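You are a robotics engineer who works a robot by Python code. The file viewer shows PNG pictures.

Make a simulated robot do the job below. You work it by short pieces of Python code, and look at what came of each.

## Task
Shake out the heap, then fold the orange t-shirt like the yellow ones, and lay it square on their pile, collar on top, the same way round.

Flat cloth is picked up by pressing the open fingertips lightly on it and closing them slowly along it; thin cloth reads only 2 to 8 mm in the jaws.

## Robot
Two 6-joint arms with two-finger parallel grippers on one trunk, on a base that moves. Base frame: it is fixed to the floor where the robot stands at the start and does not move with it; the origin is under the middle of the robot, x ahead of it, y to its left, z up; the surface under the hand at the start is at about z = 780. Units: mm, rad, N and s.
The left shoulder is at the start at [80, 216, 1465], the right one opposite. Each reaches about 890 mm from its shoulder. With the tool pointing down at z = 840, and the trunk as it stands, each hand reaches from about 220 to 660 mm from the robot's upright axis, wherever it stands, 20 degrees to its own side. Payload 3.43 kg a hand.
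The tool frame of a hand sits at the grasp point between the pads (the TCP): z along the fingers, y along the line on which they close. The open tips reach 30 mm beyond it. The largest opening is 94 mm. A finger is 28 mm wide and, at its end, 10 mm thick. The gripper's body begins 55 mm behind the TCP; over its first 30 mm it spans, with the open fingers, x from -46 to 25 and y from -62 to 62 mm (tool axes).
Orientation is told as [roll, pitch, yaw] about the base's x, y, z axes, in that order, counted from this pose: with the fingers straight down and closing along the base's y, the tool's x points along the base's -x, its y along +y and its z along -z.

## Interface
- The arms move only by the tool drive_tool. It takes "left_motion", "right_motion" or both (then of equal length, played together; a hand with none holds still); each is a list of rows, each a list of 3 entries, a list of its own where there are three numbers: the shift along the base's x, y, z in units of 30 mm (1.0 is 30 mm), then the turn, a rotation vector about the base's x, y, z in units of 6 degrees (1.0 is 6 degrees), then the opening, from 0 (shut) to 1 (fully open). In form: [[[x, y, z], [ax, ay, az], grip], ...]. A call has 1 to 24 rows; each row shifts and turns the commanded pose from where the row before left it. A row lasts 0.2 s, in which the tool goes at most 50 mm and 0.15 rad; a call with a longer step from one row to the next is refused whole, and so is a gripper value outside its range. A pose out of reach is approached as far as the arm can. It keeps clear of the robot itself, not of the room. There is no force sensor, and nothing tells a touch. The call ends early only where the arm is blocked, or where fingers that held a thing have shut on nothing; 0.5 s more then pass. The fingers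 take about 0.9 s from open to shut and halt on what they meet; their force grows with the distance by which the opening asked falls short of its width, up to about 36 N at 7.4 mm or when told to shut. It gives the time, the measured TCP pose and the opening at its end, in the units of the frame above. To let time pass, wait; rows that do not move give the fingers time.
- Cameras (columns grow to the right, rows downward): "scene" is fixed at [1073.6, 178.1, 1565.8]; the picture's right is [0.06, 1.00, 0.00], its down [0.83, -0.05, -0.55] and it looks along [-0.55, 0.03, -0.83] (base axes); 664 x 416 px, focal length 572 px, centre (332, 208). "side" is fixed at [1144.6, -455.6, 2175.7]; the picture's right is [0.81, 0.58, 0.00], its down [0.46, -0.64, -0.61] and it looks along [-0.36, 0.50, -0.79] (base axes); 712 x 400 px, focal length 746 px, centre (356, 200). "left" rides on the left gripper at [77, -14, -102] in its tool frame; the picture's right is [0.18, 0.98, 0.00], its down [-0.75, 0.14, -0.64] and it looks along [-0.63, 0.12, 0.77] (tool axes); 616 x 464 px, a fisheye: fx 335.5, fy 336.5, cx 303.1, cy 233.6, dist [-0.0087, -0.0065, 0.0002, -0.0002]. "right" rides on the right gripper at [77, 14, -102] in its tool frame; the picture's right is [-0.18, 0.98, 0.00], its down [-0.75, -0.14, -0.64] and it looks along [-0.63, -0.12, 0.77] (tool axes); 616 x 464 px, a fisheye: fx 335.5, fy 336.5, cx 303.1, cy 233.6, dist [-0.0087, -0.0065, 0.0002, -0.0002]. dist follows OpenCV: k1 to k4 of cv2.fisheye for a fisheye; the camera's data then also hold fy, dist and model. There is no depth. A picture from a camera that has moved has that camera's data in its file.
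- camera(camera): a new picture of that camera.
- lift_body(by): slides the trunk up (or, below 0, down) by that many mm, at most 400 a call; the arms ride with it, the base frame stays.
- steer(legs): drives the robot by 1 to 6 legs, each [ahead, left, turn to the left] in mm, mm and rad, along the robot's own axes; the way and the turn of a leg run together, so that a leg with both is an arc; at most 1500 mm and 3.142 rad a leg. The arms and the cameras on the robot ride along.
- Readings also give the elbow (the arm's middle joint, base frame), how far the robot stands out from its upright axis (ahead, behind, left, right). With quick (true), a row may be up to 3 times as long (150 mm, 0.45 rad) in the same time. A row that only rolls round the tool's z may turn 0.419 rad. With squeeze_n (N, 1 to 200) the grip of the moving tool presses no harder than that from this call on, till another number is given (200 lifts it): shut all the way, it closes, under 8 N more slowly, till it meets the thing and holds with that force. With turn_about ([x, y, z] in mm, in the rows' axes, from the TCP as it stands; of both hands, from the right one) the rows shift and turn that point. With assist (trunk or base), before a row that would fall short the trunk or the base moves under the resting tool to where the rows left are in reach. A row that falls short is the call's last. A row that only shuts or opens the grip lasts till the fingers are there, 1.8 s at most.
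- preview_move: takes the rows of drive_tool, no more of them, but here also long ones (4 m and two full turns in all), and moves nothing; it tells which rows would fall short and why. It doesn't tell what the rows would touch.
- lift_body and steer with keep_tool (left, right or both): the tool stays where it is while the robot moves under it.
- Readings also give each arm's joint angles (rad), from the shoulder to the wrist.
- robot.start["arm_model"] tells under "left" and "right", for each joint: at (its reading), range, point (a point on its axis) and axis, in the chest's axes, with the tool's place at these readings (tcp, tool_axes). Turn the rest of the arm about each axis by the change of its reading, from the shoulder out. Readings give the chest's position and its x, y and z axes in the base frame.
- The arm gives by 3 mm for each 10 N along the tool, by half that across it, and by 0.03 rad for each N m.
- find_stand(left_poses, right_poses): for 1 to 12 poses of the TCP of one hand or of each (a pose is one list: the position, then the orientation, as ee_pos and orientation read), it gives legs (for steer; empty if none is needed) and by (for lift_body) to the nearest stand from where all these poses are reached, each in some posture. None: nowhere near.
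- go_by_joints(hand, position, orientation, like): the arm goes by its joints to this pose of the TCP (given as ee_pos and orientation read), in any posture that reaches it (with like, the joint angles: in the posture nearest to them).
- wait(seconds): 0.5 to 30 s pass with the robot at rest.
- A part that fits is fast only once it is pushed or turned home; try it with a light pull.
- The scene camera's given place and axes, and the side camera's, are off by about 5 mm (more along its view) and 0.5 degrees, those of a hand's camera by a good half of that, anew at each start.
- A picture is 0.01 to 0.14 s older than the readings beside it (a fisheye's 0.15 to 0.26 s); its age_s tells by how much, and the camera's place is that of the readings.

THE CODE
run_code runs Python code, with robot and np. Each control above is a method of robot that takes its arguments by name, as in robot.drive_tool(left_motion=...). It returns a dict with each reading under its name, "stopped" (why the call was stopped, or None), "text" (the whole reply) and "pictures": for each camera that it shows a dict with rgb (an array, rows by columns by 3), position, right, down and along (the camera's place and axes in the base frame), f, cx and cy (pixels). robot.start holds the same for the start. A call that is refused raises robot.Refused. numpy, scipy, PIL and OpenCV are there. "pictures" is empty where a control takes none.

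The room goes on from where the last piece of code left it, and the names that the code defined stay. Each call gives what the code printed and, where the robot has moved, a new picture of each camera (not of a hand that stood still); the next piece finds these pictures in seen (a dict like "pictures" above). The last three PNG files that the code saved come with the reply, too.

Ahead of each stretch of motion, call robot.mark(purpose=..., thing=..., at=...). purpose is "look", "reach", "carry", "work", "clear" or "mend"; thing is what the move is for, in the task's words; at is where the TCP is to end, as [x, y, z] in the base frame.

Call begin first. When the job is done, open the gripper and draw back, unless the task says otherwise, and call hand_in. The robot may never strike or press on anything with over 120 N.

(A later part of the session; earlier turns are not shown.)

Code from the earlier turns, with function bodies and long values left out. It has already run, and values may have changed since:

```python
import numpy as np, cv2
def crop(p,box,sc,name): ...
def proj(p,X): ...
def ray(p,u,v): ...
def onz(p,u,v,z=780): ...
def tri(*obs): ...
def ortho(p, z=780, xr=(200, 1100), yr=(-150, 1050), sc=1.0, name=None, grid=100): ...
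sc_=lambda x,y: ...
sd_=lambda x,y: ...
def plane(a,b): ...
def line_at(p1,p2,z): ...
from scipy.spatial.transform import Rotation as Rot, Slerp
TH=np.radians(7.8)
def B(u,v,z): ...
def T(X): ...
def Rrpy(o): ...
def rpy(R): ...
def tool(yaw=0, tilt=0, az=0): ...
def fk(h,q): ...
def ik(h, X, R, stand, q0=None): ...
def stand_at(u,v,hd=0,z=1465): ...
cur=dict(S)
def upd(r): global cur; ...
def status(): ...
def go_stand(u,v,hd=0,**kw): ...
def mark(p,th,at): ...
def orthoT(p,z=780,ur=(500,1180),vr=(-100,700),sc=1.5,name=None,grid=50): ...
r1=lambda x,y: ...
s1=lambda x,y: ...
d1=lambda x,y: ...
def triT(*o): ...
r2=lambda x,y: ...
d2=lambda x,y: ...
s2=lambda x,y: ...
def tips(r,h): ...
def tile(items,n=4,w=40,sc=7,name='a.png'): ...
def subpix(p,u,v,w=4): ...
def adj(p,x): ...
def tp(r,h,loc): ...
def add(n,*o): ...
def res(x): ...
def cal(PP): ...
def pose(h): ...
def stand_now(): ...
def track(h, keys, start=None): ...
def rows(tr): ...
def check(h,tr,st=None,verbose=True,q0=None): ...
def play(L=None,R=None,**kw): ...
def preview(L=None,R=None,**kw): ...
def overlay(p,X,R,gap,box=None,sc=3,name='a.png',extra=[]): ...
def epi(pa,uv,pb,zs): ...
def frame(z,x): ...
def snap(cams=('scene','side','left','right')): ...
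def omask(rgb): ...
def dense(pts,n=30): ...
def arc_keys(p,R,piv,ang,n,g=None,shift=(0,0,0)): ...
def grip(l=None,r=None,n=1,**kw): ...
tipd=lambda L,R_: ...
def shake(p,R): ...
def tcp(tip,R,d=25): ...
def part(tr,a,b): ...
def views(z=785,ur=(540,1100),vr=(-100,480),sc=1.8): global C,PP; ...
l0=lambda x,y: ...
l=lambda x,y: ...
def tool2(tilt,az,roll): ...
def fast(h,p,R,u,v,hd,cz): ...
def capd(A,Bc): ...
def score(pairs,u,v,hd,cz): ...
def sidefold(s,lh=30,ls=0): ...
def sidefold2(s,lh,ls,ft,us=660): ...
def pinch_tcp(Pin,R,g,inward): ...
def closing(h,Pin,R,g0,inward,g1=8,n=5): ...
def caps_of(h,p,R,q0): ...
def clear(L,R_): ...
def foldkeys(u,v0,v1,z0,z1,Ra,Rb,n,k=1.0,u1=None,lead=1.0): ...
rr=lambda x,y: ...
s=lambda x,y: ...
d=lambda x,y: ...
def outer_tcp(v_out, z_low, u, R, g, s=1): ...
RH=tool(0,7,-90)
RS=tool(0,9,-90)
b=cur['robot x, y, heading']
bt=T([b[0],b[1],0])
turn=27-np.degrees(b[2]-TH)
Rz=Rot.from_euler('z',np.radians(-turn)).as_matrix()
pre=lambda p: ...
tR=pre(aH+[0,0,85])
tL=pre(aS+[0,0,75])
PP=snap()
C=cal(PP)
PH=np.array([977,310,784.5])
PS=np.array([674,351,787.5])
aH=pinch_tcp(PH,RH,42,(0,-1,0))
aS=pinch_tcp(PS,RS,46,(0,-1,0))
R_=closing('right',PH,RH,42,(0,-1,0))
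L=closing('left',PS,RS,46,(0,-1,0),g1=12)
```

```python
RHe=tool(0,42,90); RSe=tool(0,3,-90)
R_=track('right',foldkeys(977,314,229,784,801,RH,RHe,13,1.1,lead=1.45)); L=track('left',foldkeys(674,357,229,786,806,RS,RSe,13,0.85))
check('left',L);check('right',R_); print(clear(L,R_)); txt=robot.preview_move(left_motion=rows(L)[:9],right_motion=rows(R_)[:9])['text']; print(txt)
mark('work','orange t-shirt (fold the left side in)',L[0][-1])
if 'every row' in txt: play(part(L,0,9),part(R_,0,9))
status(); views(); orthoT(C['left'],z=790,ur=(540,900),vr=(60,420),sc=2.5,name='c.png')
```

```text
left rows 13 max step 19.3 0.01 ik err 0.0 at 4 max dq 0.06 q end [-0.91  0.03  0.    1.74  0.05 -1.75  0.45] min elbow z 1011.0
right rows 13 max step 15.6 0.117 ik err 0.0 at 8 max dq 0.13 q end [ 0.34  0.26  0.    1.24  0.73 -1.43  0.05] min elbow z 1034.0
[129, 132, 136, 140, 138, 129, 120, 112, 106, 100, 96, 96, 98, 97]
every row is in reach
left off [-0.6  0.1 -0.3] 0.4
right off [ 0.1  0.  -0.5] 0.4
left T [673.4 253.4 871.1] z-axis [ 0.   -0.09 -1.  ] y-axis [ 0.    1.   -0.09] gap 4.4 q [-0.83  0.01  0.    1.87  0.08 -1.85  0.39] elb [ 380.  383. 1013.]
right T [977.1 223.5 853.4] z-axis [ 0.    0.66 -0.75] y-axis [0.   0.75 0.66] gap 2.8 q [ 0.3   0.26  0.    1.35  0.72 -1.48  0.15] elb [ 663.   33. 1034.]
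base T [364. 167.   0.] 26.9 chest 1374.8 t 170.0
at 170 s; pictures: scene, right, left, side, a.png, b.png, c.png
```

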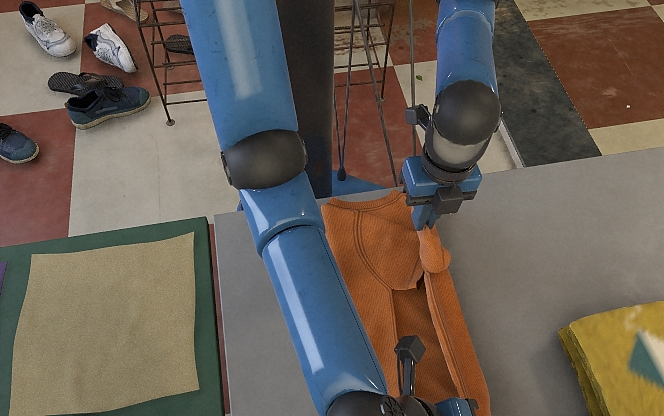

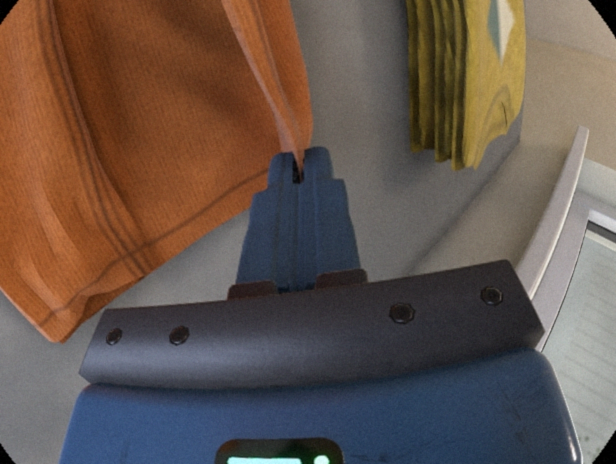

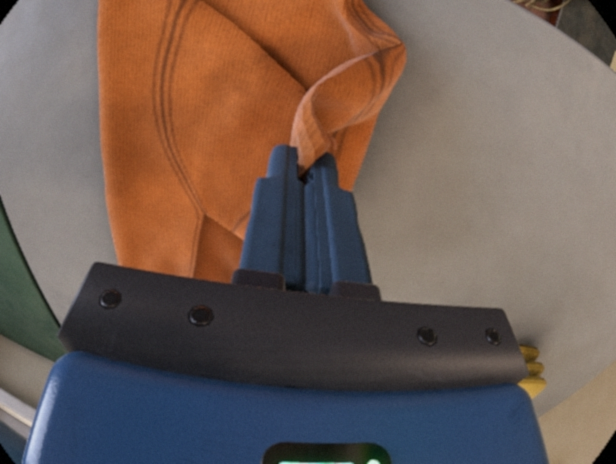

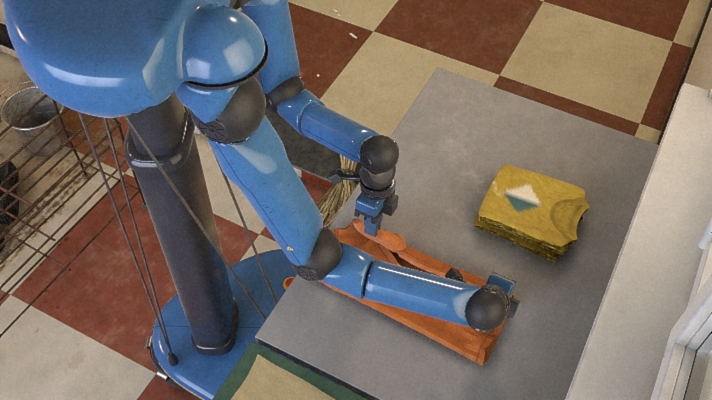

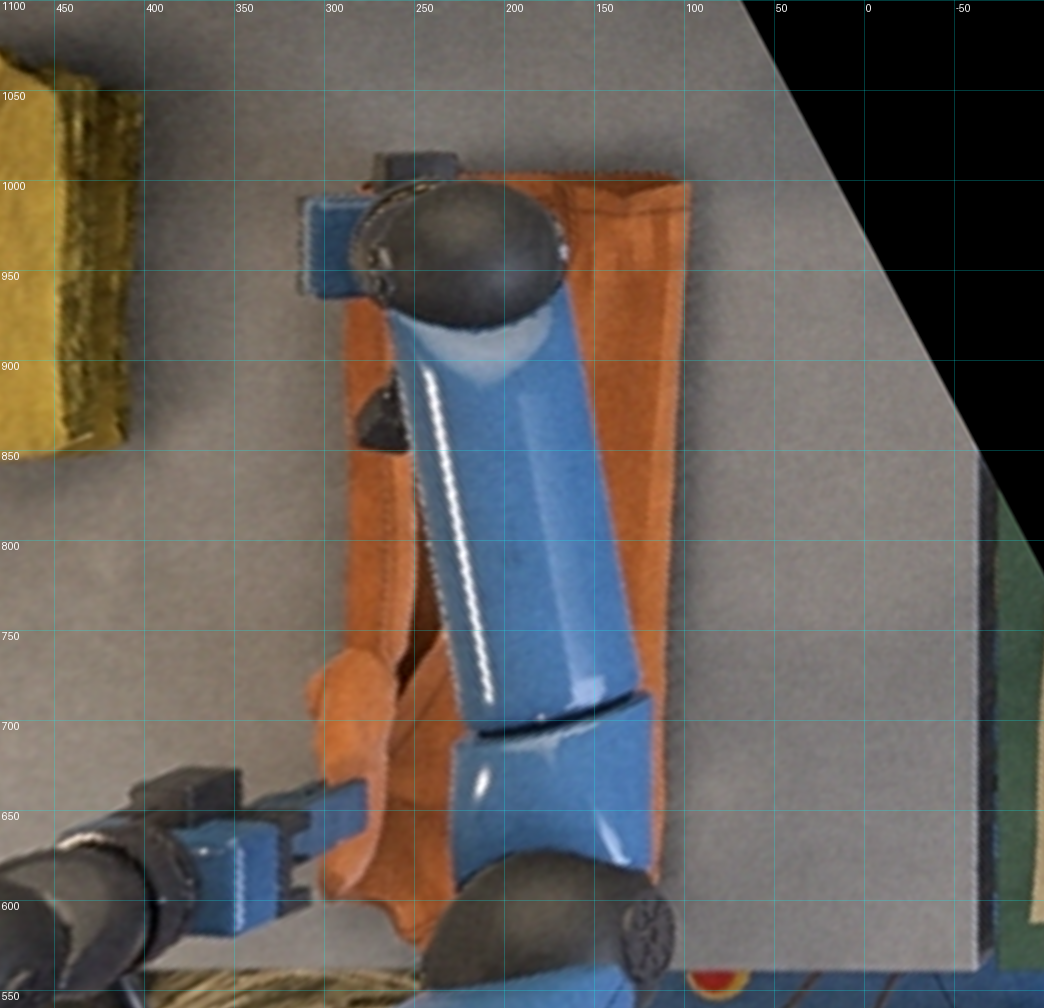

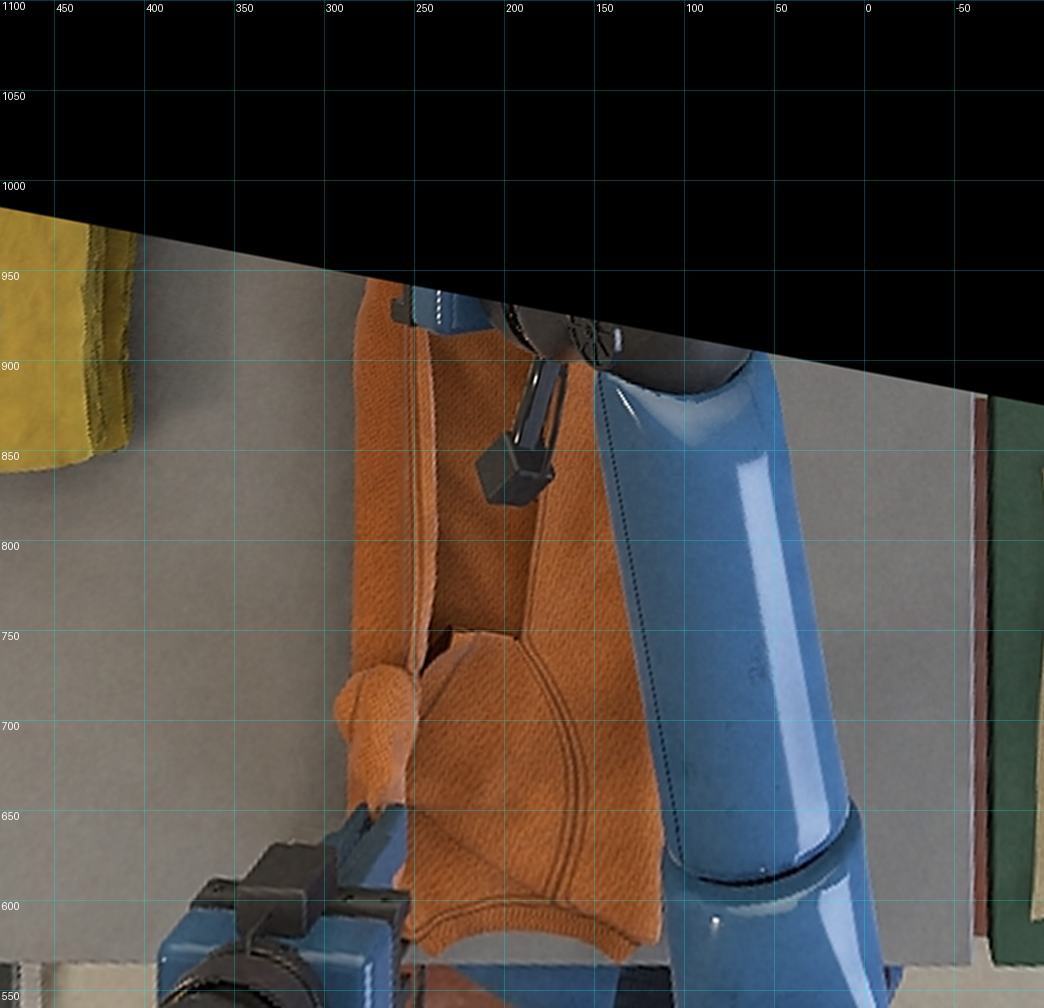

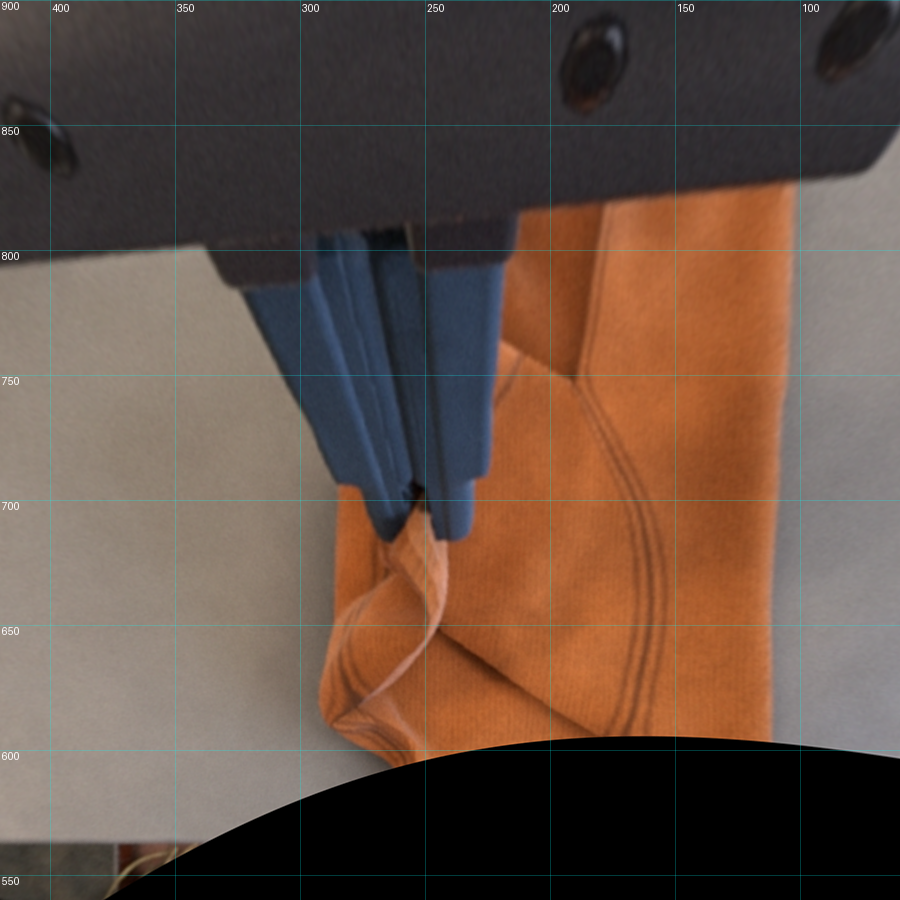

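```python
R_=track('right',[(2,tcp((977,231,816),RHe,30),RHe,0),(4,tcp((977,226,801),RHe,30),RHe,0)])
L=track('left',[(2,tcp((674,233,824),RSe,30),RSe,0),(4,tcp((674,226,805),RSe,30),RSe,0)])
txt=robot.preview_move(left_motion=rows(L),right_motion=rows(R_))['text']; print(txt)
if 'every row' in txt:
    play(L,R_); mark('clear','orange t-shirt',(674,205,890)); grip(l=0.26,r=0.19)
    pl,Rl=pose('left'); pr,Rr=pose('right'); RS2=tool(0,14,-90)
    R_=track('right',[(3,pr+[0,-30,8],None,0.22),(6,pr+[0,-55,60],tool(0,36,90),0.35)])
    L=track('left',[(3,pl+[0,-19,6],RS2,0.3),(6,pl+[0,-24,55],RS2,0.33)])
    print(clear(L,R_)); txt=robot.preview_move(left_motion=rows(L),right_motion=rows(R_))['text']; print(txt)
    if 'every row' in txt: play(L,R_)
status(); views(); crop(PP['left'],(150,20,400,290),4,'c.png')
```

```text
every row is in reach
left off [ 0.4  0.3 -0.1] 0.2
right off [ 0.  -0.5 -0.1] 0.2
gaps 24.3 17.7 t 172.5
[94, 99, 97, 96, 90, 80, 70]
every row is in reach
left off [-0.2 -0.4  0.3] 0.4
right off [-0.  -0.6  0.3] 0.1
left T [674.3 203.3 890. ] z-axis [-0.   -0.25 -0.97] y-axis [ 0.    0.97 -0.25] gap 32.2 q [-0.87  0.04  0.    1.88  0.24 -1.82  0.48] elb [ 389.  378. 1014.]
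right T [976.6 150.  883.2] z-axis [ 0.    0.59 -0.81] y-axis [0.   0.81 0.59] gap 32.7 q [ 0.43  0.24  0.    1.51  0.63 -1.69  0.13] elb [ 657.   17. 1031.]
base T [364. 167.   0.] 26.9 chest 1374.7 t 174.1
at 174 s; pictures: scene, right, left, side, a.png, b.png, c.png
```

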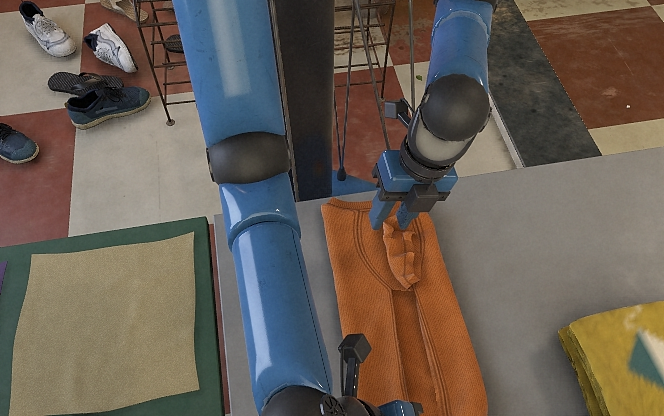

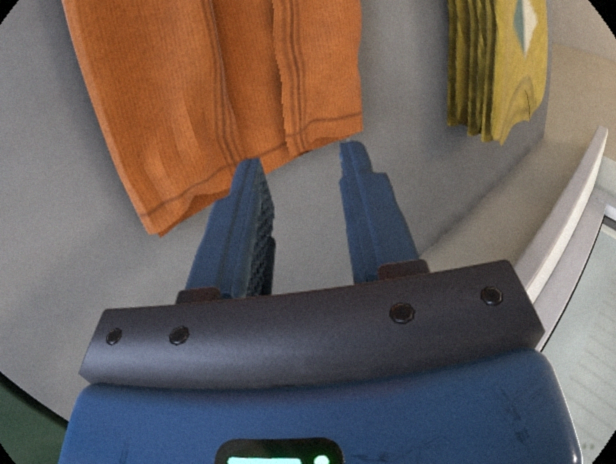

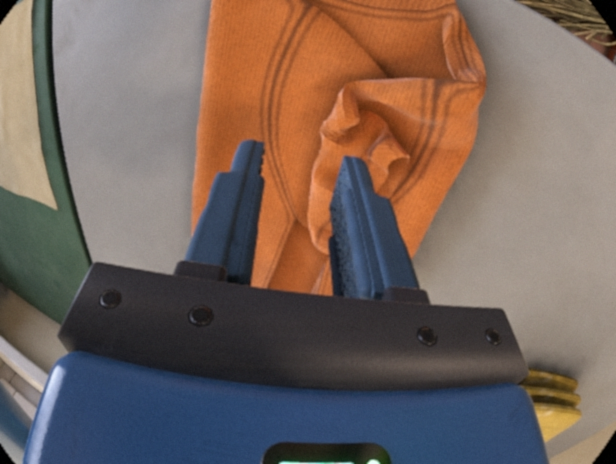

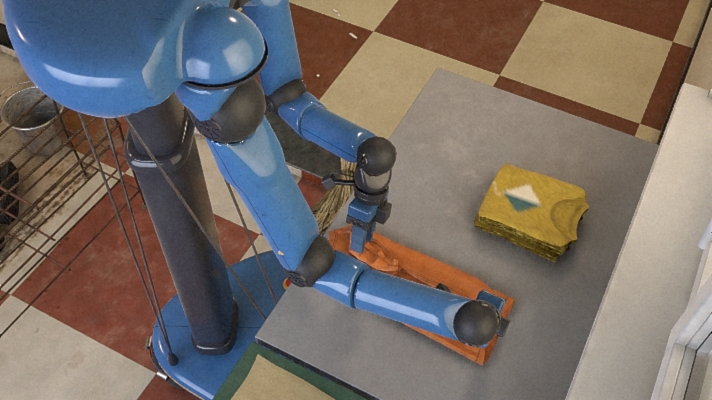

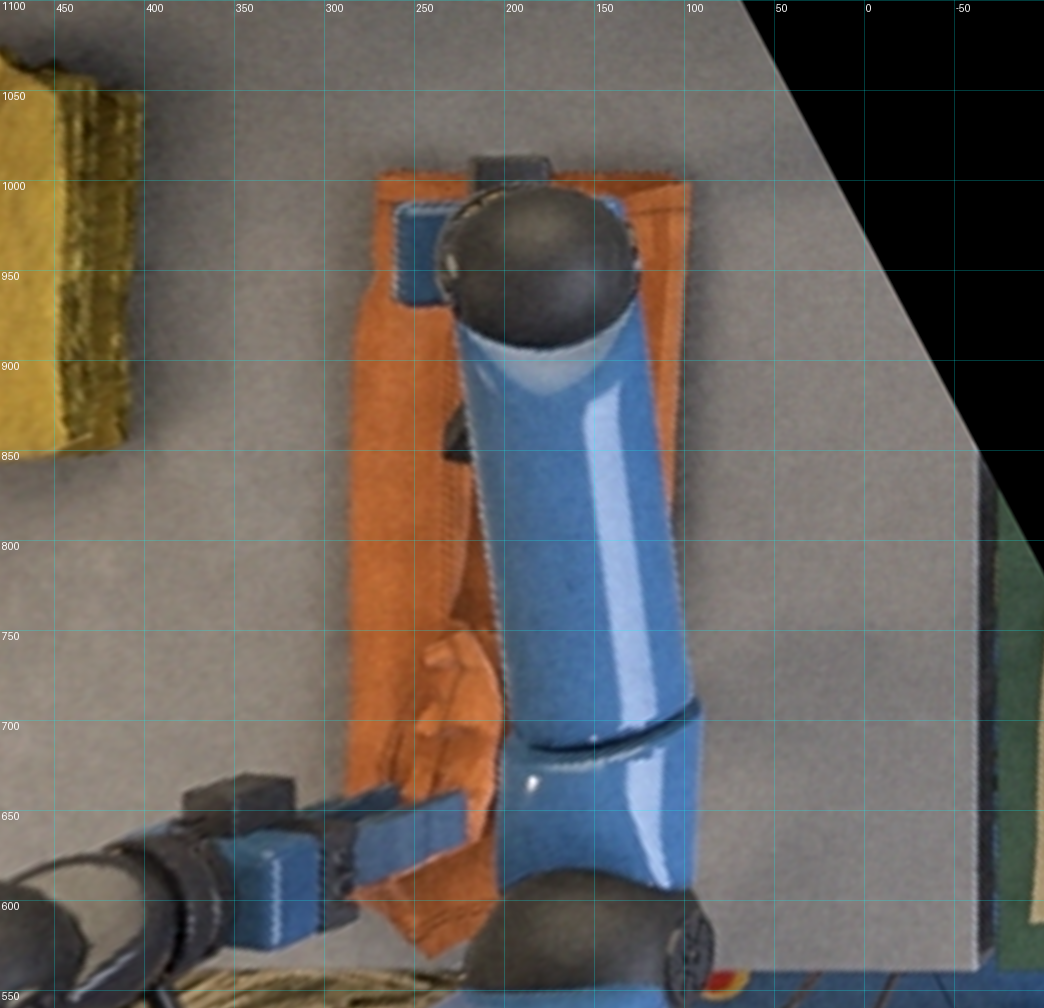

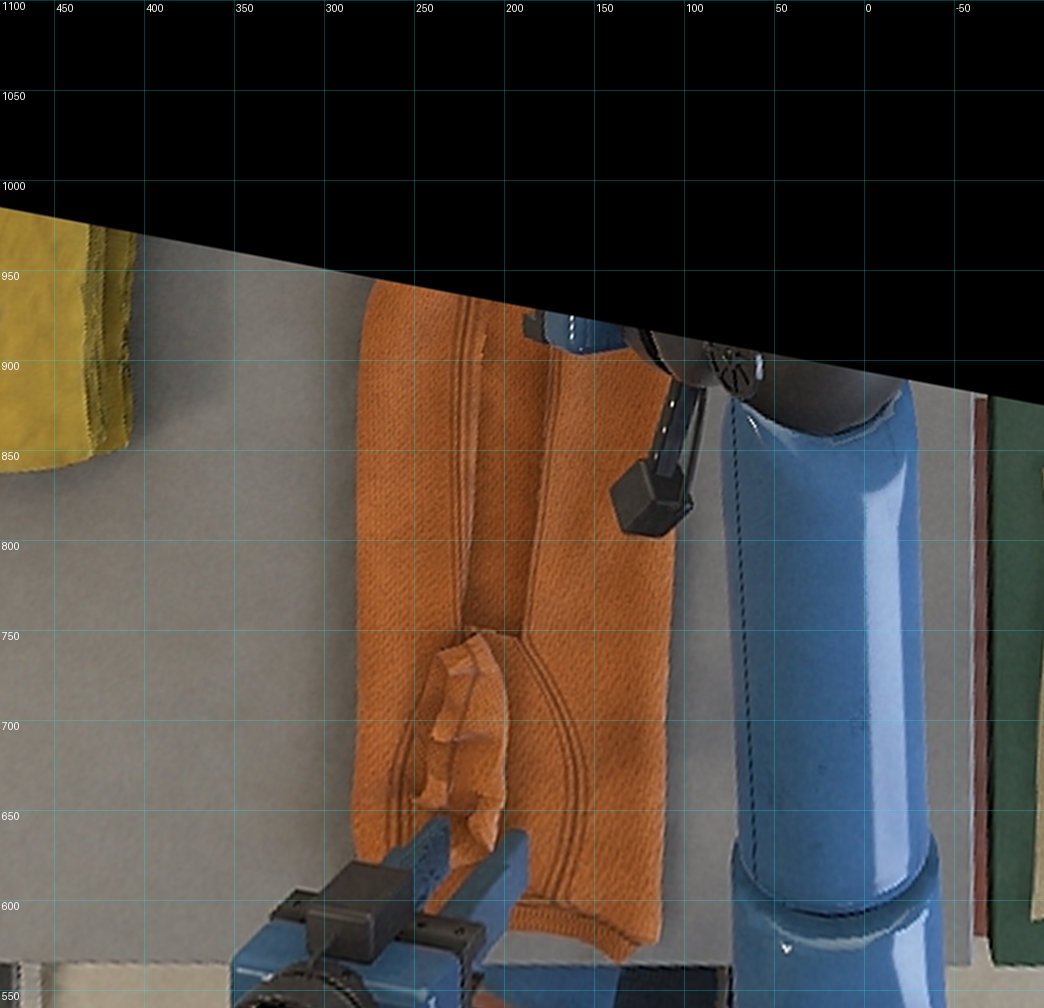

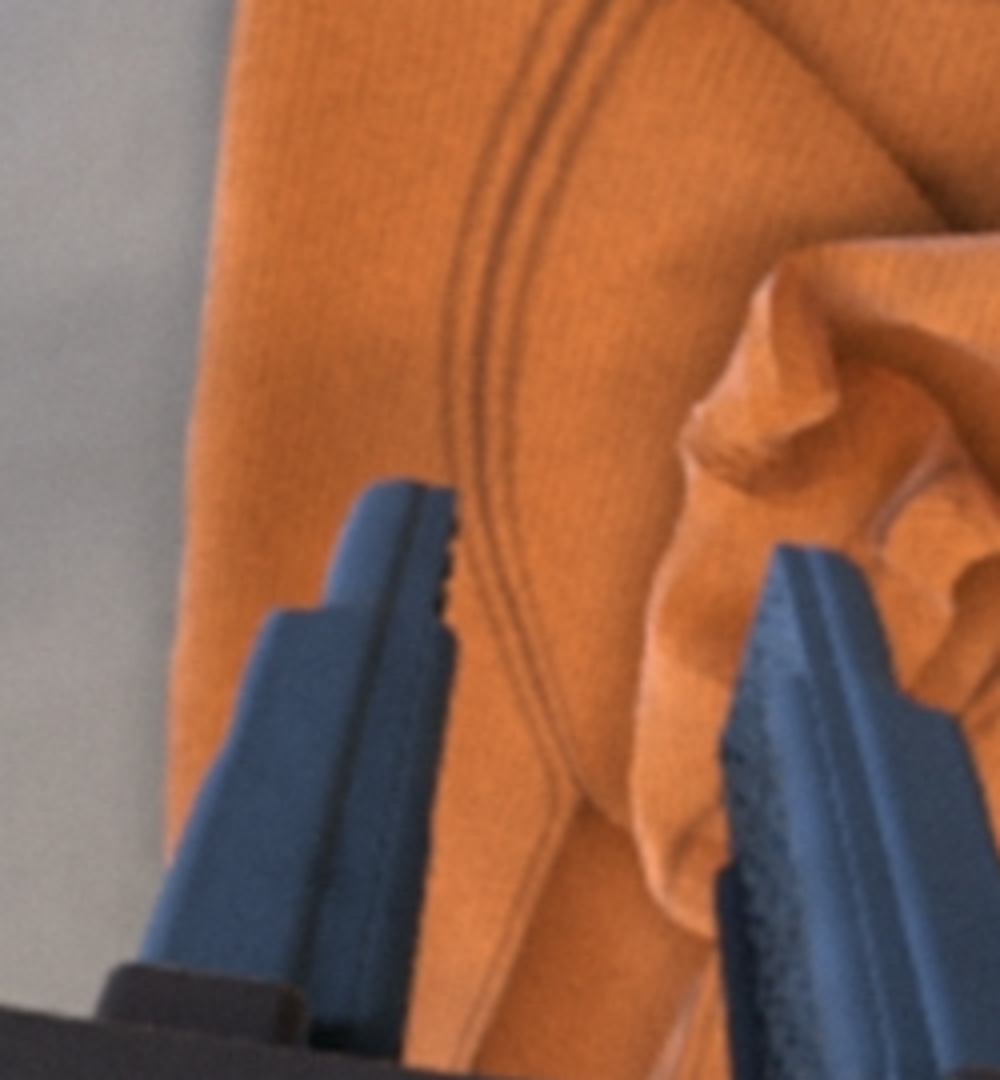

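```python
crop(PP['left'],(290,50,450,270),5,'a.png'); crop(PP['scene'],(365,200,455,305),9,'b.png'); crop(PP['side'],(335,220,425,290),11,'c.png')
```

```text
at 174 s; pictures: a.png, b.png, c.png
```

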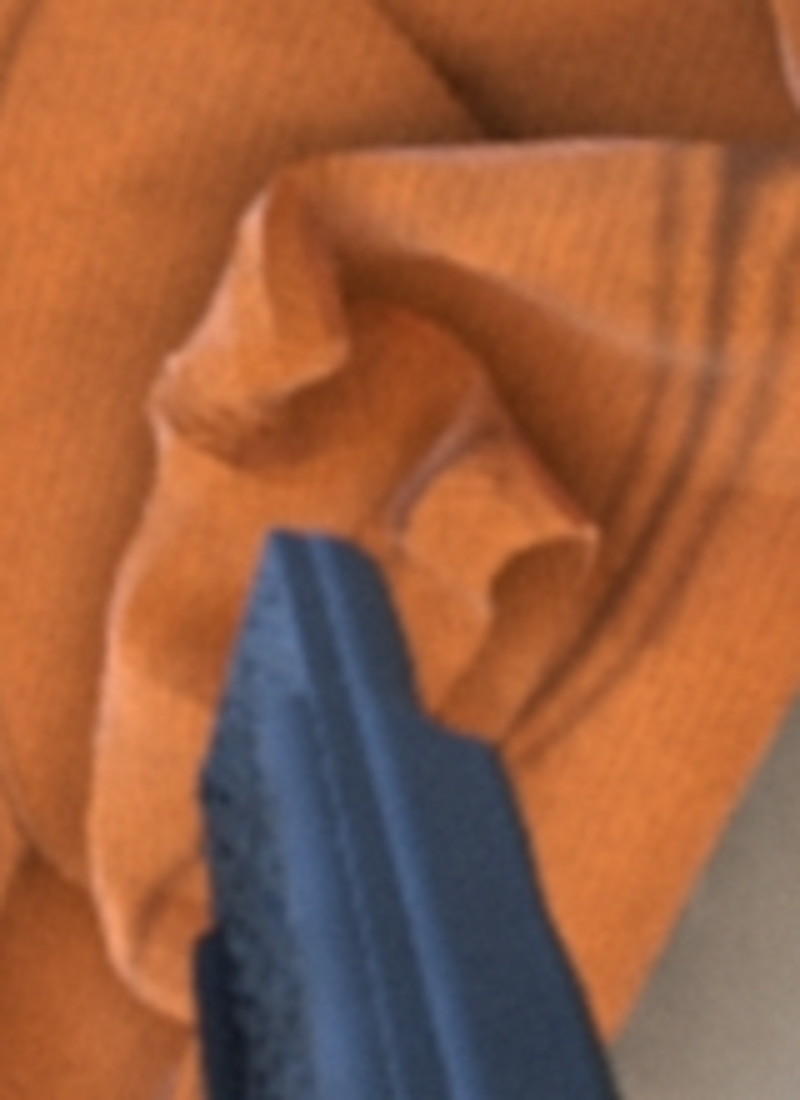

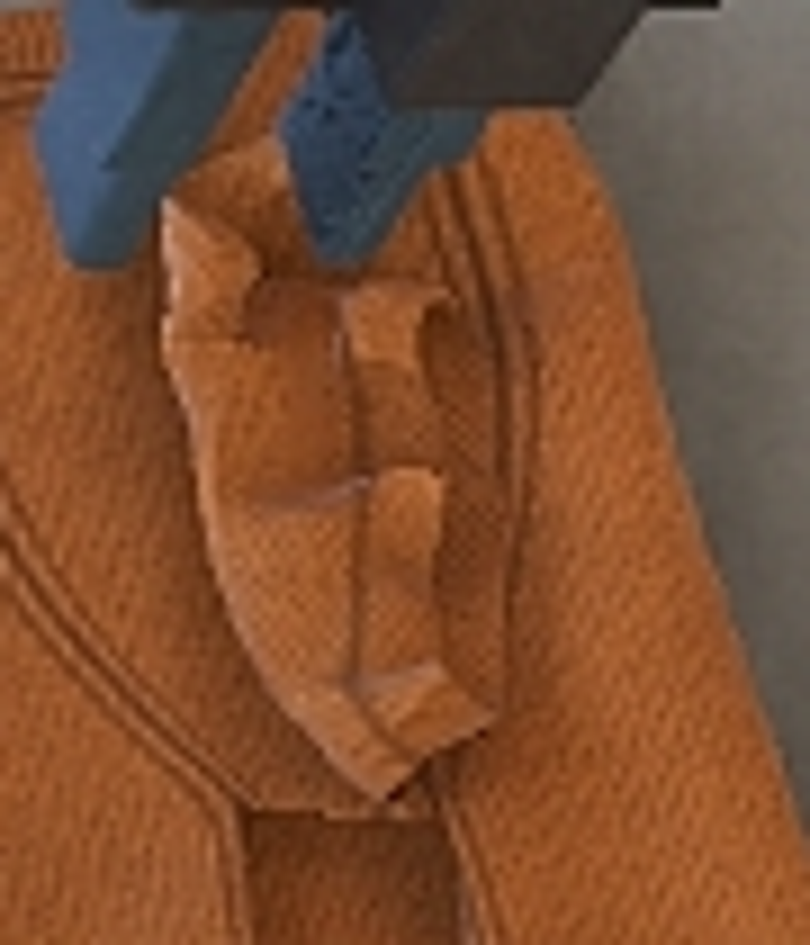

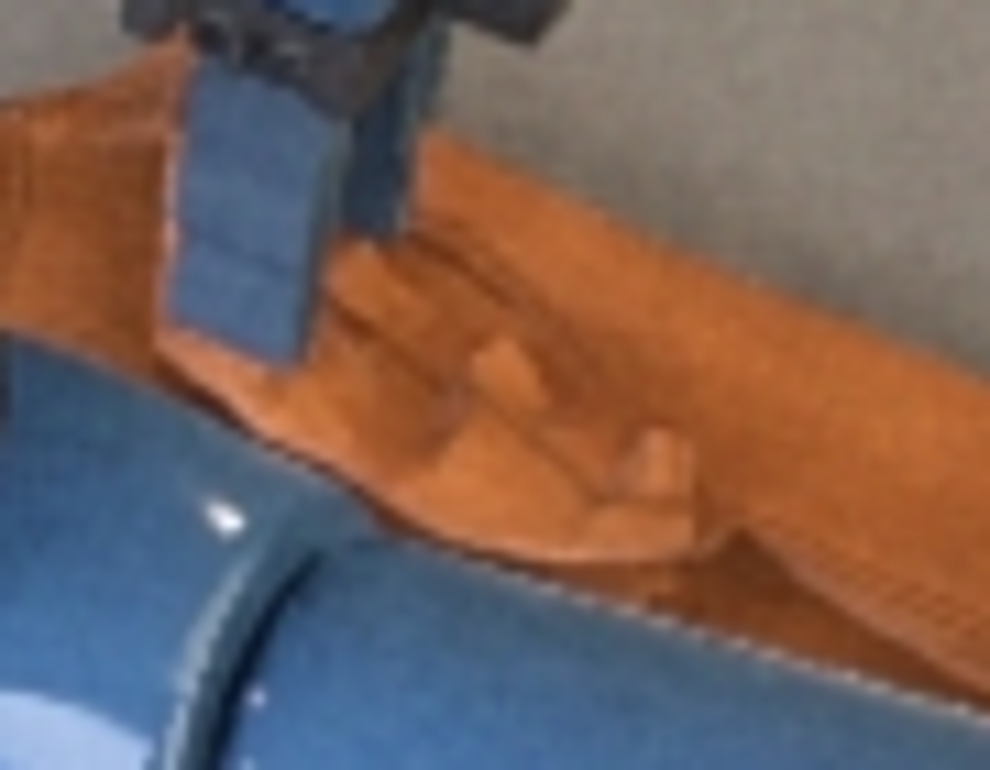

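```python
l=lambda x,y:(C['left'],290+x/5,50+y/5); s=lambda x,y:(C['scene'],365+x/9,200+y/9); d=lambda x,y:(C['side'],335+x/11,220+y/11)
print('corner',triT(l(595,532),s(452,297)))
print('hem 2',triT(l(492,605),s(418,355)))
print('hem hump',triT(s(440,475),d(510,340)))
print('hem hump2',triT(s(437,665),d(655,428)))
print('peak',triT(l(345,355),s(262,272)))
print('fold near',triT(l(262,195),s(165,200),d(160,345)))
print('fold 2',triT(l(152,405),s(165,345)))
sc=dense([(445,170),(480,250),(505,350),(512,450),(510,560)])/9+[365,200]
for q in [(712,370),(680,470),(620,590),(560,680)]:
    best=min((tri(l(*q),(C['scene'],*a))[1][0],i) for i,a in enumerate(sc)); X,e=tri(l(*q),(C['scene'],*sc[best[1]])); print('seam',T(X).round(),e)
```

```text
corner (array([670.7, 246.2, 808.8]), array([0.4, 0.4]))
hem 2 (array([682.3, 237.1, 811.6]), array([0.8, 0.8]))
hem hump (array([703.9, 234.4, 808.4]), array([0.3, 0.3]))
hem hump2 (array([741.6, 222.7, 818. ]), array([0.5, 0.5]))
peak (array([659.8, 214.2, 808.9]), array([0.8, 0.8]))
fold near (array([643.7, 200.7, 810. ]), array([0.5, 1.2, 1. ]))
fold 2 (array([671.5, 194.5, 810.2]), array([0.5, 0.5]))
seam [649. 253. 805.] [0. 0.]
seam [661. 254. 806.] [0. 0.]
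seam [671. 249. 823.] [0. 0.]
seam [673. 243. 843.] [0. 0.]
at 174 s; pictures: none, as the robot has not moved
```

```python
RK=tool(0,12,-90); gk=30
a0=outer_tcp(253,803,686,RK,gk,s=-1)
L=track('left',[(3,a0+[0,0,14],RK,gk/94),(5,a0,RK,gk/94)])
txt=robot.preview_move(left_motion=rows(L))['text']; print(txt,a0)
mark('reach','orange t-shirt (left sleeve end)',a0)
if 'every row' in txt: play(L)
status(); PP=snap(('left',)); crop(PP['left'],(180,60,440,300),4,'a.png')
```

```text
every row is in reach [686.         244.56513671 837.54222029]
left off [ 0.2  0.7 -0.2] 0.2
left T [686.2 245.2 837.3] z-axis [ 0.   -0.21 -0.98] y-axis [-0.    0.98 -0.21] gap 29.1 q [-0.78  0.01  0.    1.75  0.2  -1.7   0.34] elb [ 382.  385. 1013.]
right T [977.  150.4 882.7] z-axis [ 0.    0.59 -0.81] y-axis [0.   0.81 0.59] gap 32.7 q [ 0.43  0.24  0.    1.5   0.64 -1.68  0.13] elb [ 657.   17. 1031.]
base T [364. 167.   0.] 26.9 chest 1374.8 t 175.5
at 175 s; pictures: scene, left, side, a.png
```

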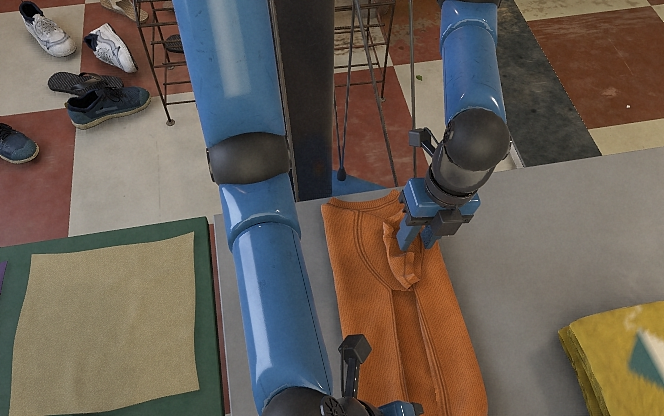

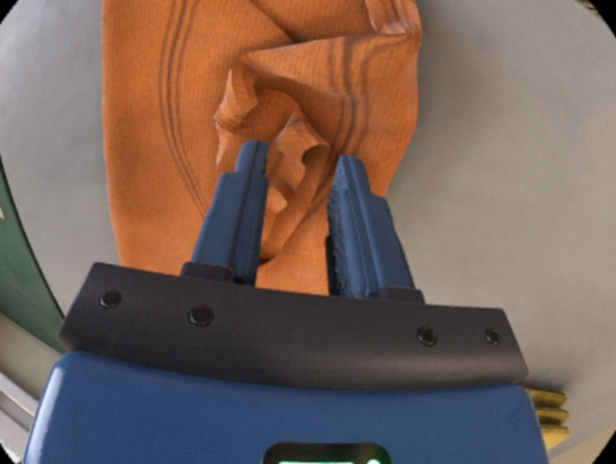

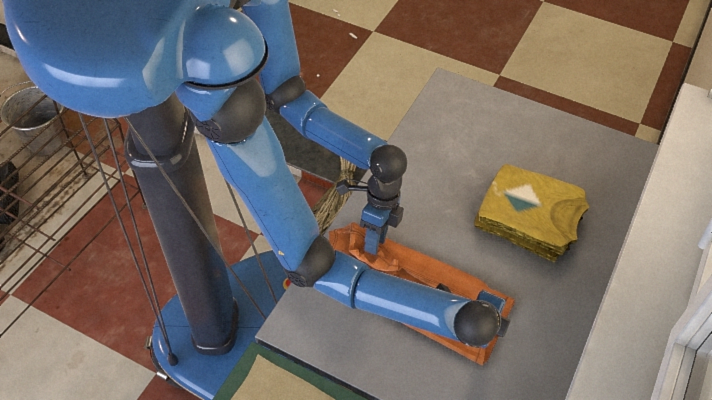

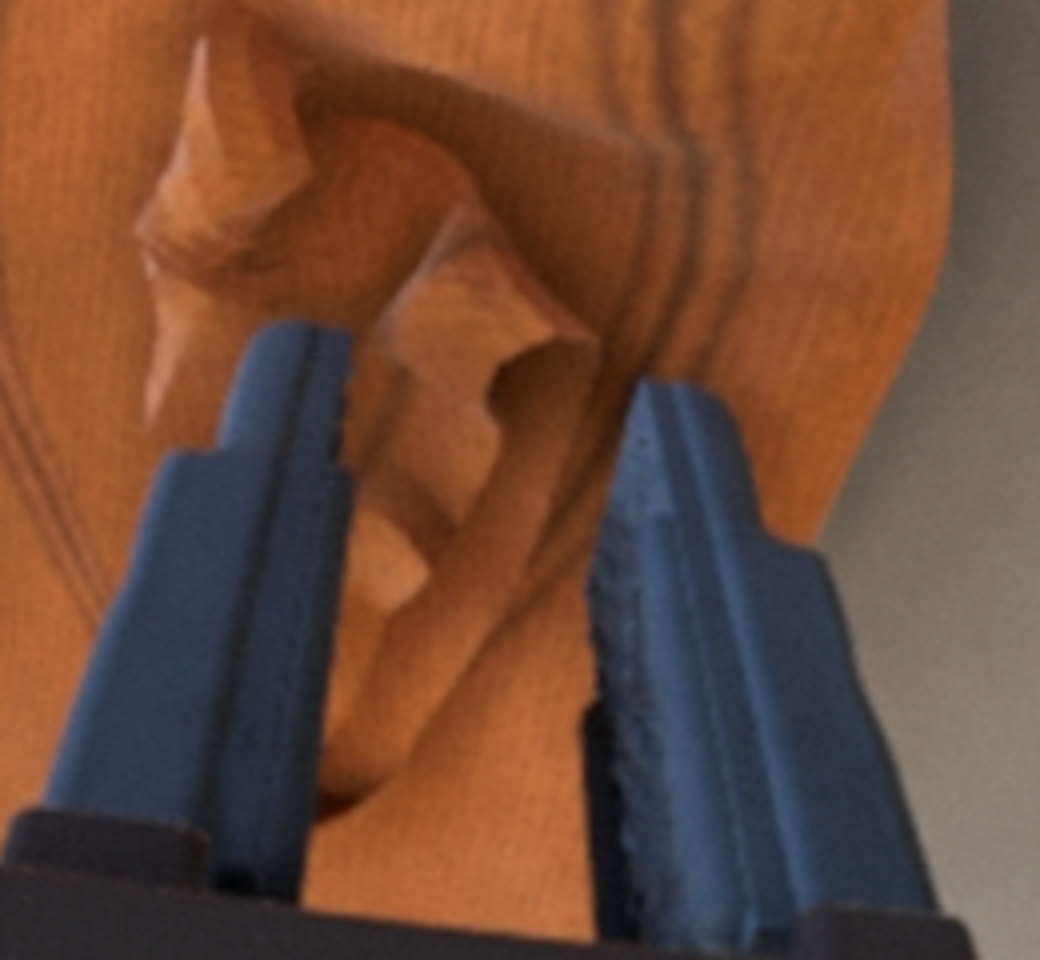

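```python
o=lambda v,z,g:outer_tcp(v,z,686,RK,g,s=-1)
L=track('left',[(1,o(248,800.5,25),RK,25/94),(2,o(241,800.5,19),RK,19/94),(3,o(234,800.5,13),RK,13/94),(4,o(228,801,5),RK,0),(6,None,None,0)])
mark('work','orange t-shirt (turn the left sleeve end out)',(684,185,830))
play(L); print(cur['left_finger_gap'])
RK2=tool(0,16,-90)
L=track('left',[(2,tcp((685,216,822),RK,30),RK,0),(4,tcp((683,196,829),RK2,30),RK2,0)])
txt=robot.preview_move(left_motion=rows(L))['text']; print(txt)
if 'every row' in txt: play(L)
status()
```

```text
left off [ 0.1 -0.1 -0.1] 0.3
1.6
every row is in reach
left off [ 0.2 -0.4  0.9] 0.4
left T [683.2 203.9 858.7] z-axis [-0.   -0.28 -0.96] y-axis [ 0.    0.96 -0.28] gap 1.8 q [-0.85  0.04  0.    1.78  0.26 -1.71  0.43] elb [ 390.  379. 1014.]
right T [976.9 150.2 882.8] z-axis [ 0.    0.59 -0.81] y-axis [0.   0.81 0.59] gap 32.7 q [ 0.43  0.24  0.    1.5   0.64 -1.68  0.13] elb [ 657.   17. 1031.]
base T [364. 167.   0.] 26.9 chest 1374.8 t 178.1
at 178 s; pictures: scene, left, side
```

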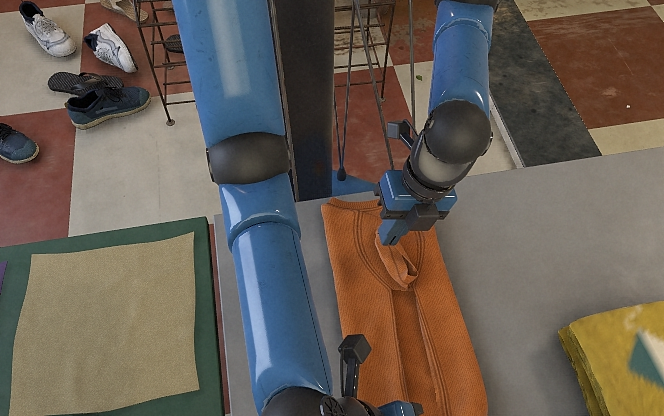

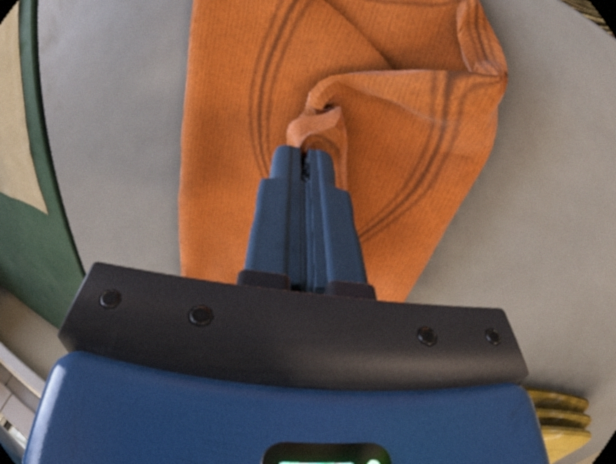

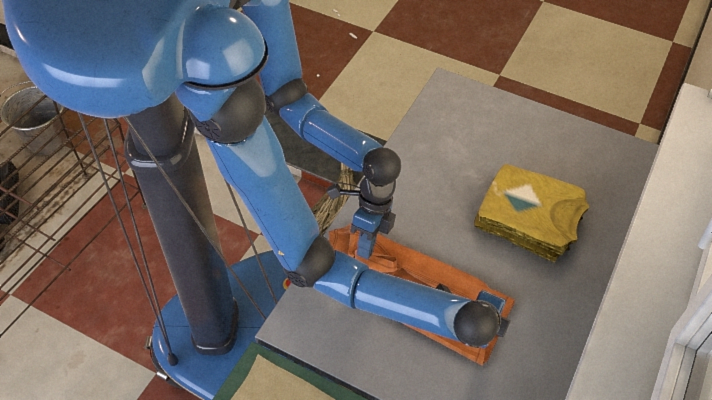

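```python
RK3=tool(0,22,-90)
L=track('left',[(2,tcp((681,176,822),tool(0,19,-90),30),tool(0,19,-90),0),(4,tcp((680,160,808),RK3,30),RK3,0)])
txt=robot.preview_move(left_motion=rows(L))['text']; print(txt)
if 'every row' in txt: play(L)
status(); PP=snap(); C=cal(PP); orthoT(C['scene'],z=795,ur=(550,850),vr=(70,330),sc=3.5,name='a.png'); crop(PP['left'],(200,20,560,300),3,'b.png')
```

```text
every row is in reach
left off [ 0.6  0.9 -0.8] 0.2
left T [680.6 172.1 835. ] z-axis [ 0.   -0.37 -0.93] y-axis [-0.    0.93 -0.37] gap 1.8 q [-0.88  0.04  0.    1.69  0.35 -1.56  0.44] elb [ 388.  378. 1014.]
right T [976.9 150.3 882.8] z-axis [ 0.    0.59 -0.81] y-axis [0.   0.81 0.59] gap 32.7 q [ 0.43  0.24  0.    1.5   0.64 -1.68  0.13] elb [ 657.   17. 1031.]
base T [364. 167.   0.] 26.9 chest 1374.8 t 180.1
at 180 s; pictures: scene, left, side, a.png, b.png
```

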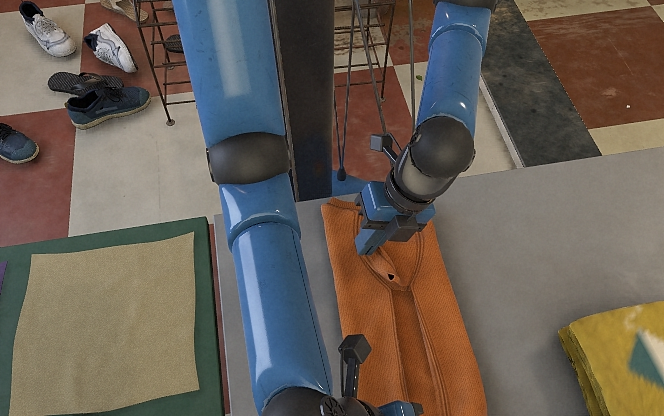

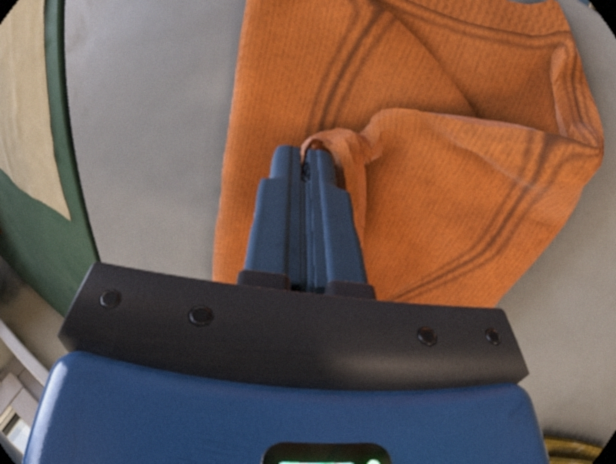

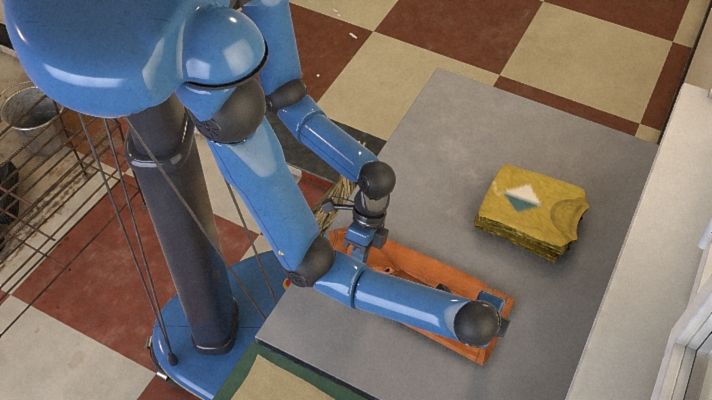

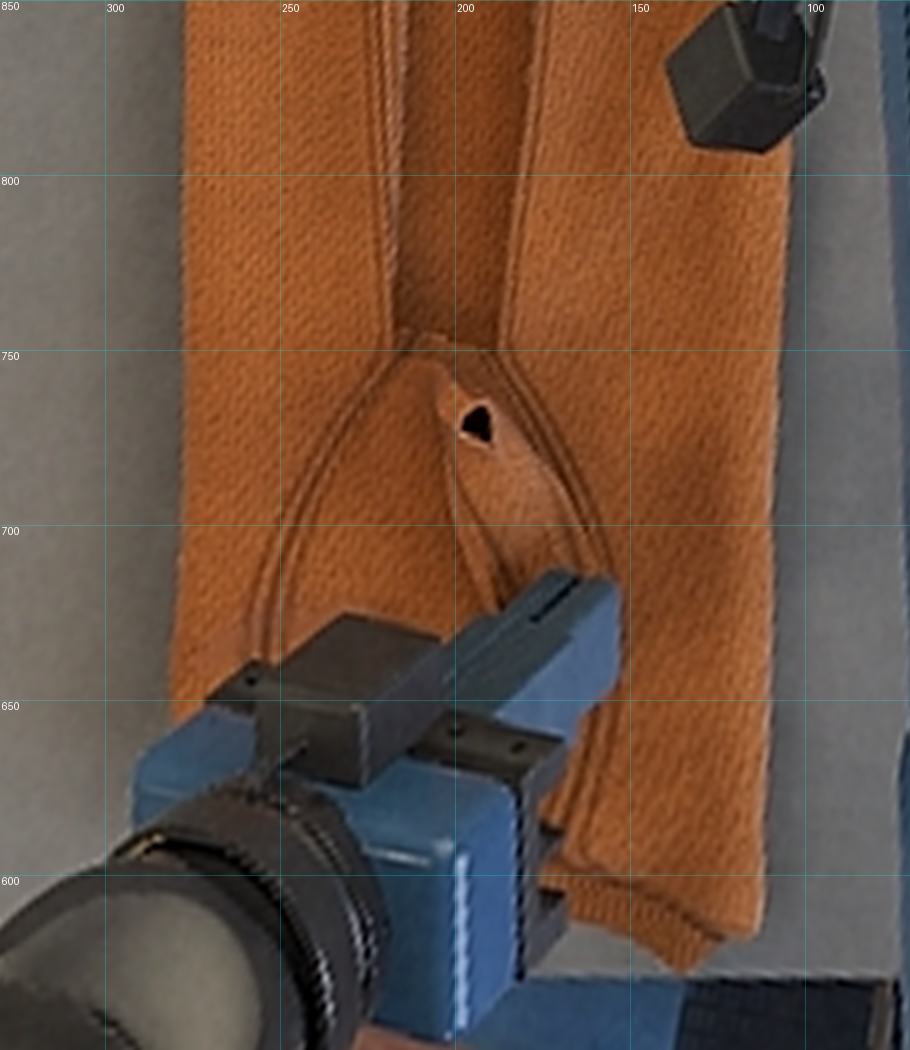

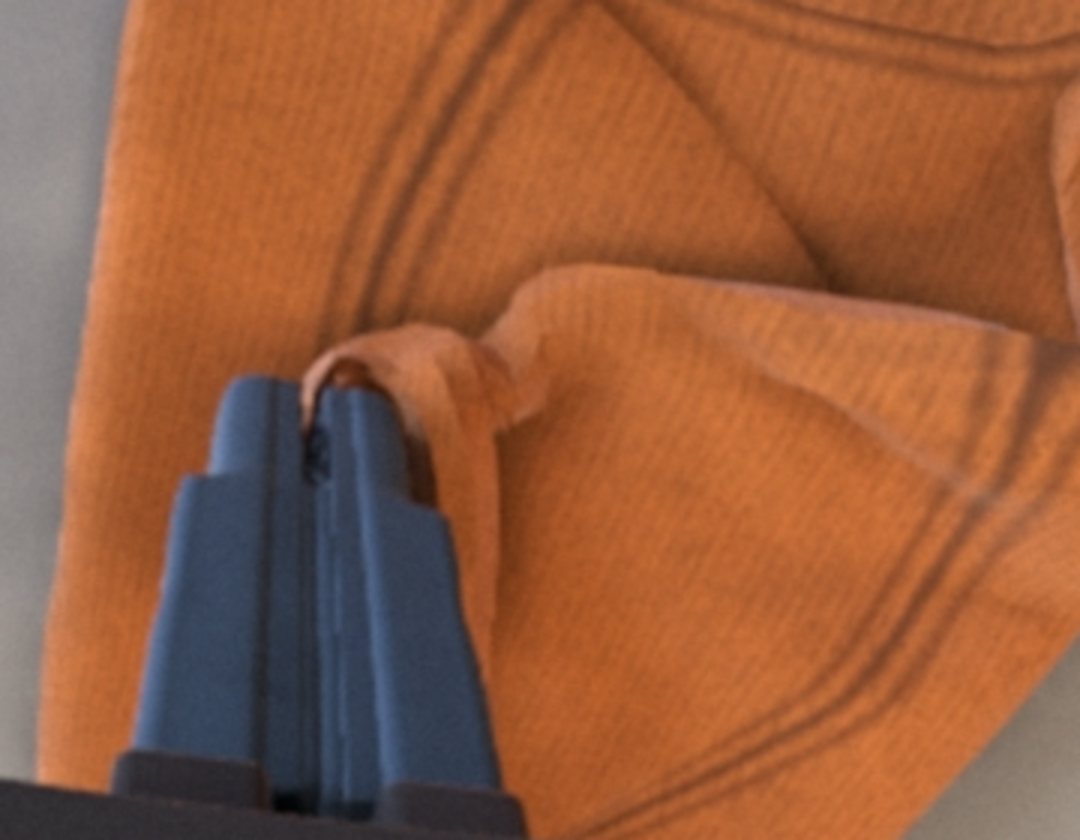

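```python
RK4=tool(0,26,-90)
L=track('left',[(1,tcp((680,156,802),RK3,30),RK3,0)]); play(L)
mark('clear','orange t-shirt',(680,165,880)); grip(l=0.18)
L=track('left',[(2,tcp((680,138,803),RK4,30),RK4,0.18),(5,tcp((678,150,850),RK3,30),RK3,0.18)])
txt=robot.preview_move(left_motion=rows(L))['text']; print(txt)
if 'every row' in txt: play(L)
status(); PP=snap(); C=cal(PP); orthoT(C['scene'],z=795,ur=(550,850),vr=(70,330),sc=3.5,name='a.png'); crop(PP['left'],(200,20,560,300),3,'b.png')
```

```text
left off [-0.2 -0.2  0.8] 0.2
gaps 16.8 32.7 t 181.5
every row is in reach
left off [-0.2 -0.8 -0.3] 0.2
left T [677.8 160.4 877.5] z-axis [ 0.   -0.38 -0.93] y-axis [-0.    0.93 -0.38] gap 16.8 q [-0.91  0.05  0.    1.8   0.35 -1.67  0.51] elb [ 392.  373. 1015.]
right T [977.  150.4 882.7] z-axis [ 0.    0.59 -0.81] y-axis [0.   0.81 0.59] gap 32.7 q [ 0.43  0.24  0.    1.5   0.64 -1.68  0.13] elb [ 657.   17. 1031.]
base T [364. 167.   0.] 26.9 chest 1374.8 t 183.7
at 184 s; pictures: scene, left, side, a.png, b.png
```

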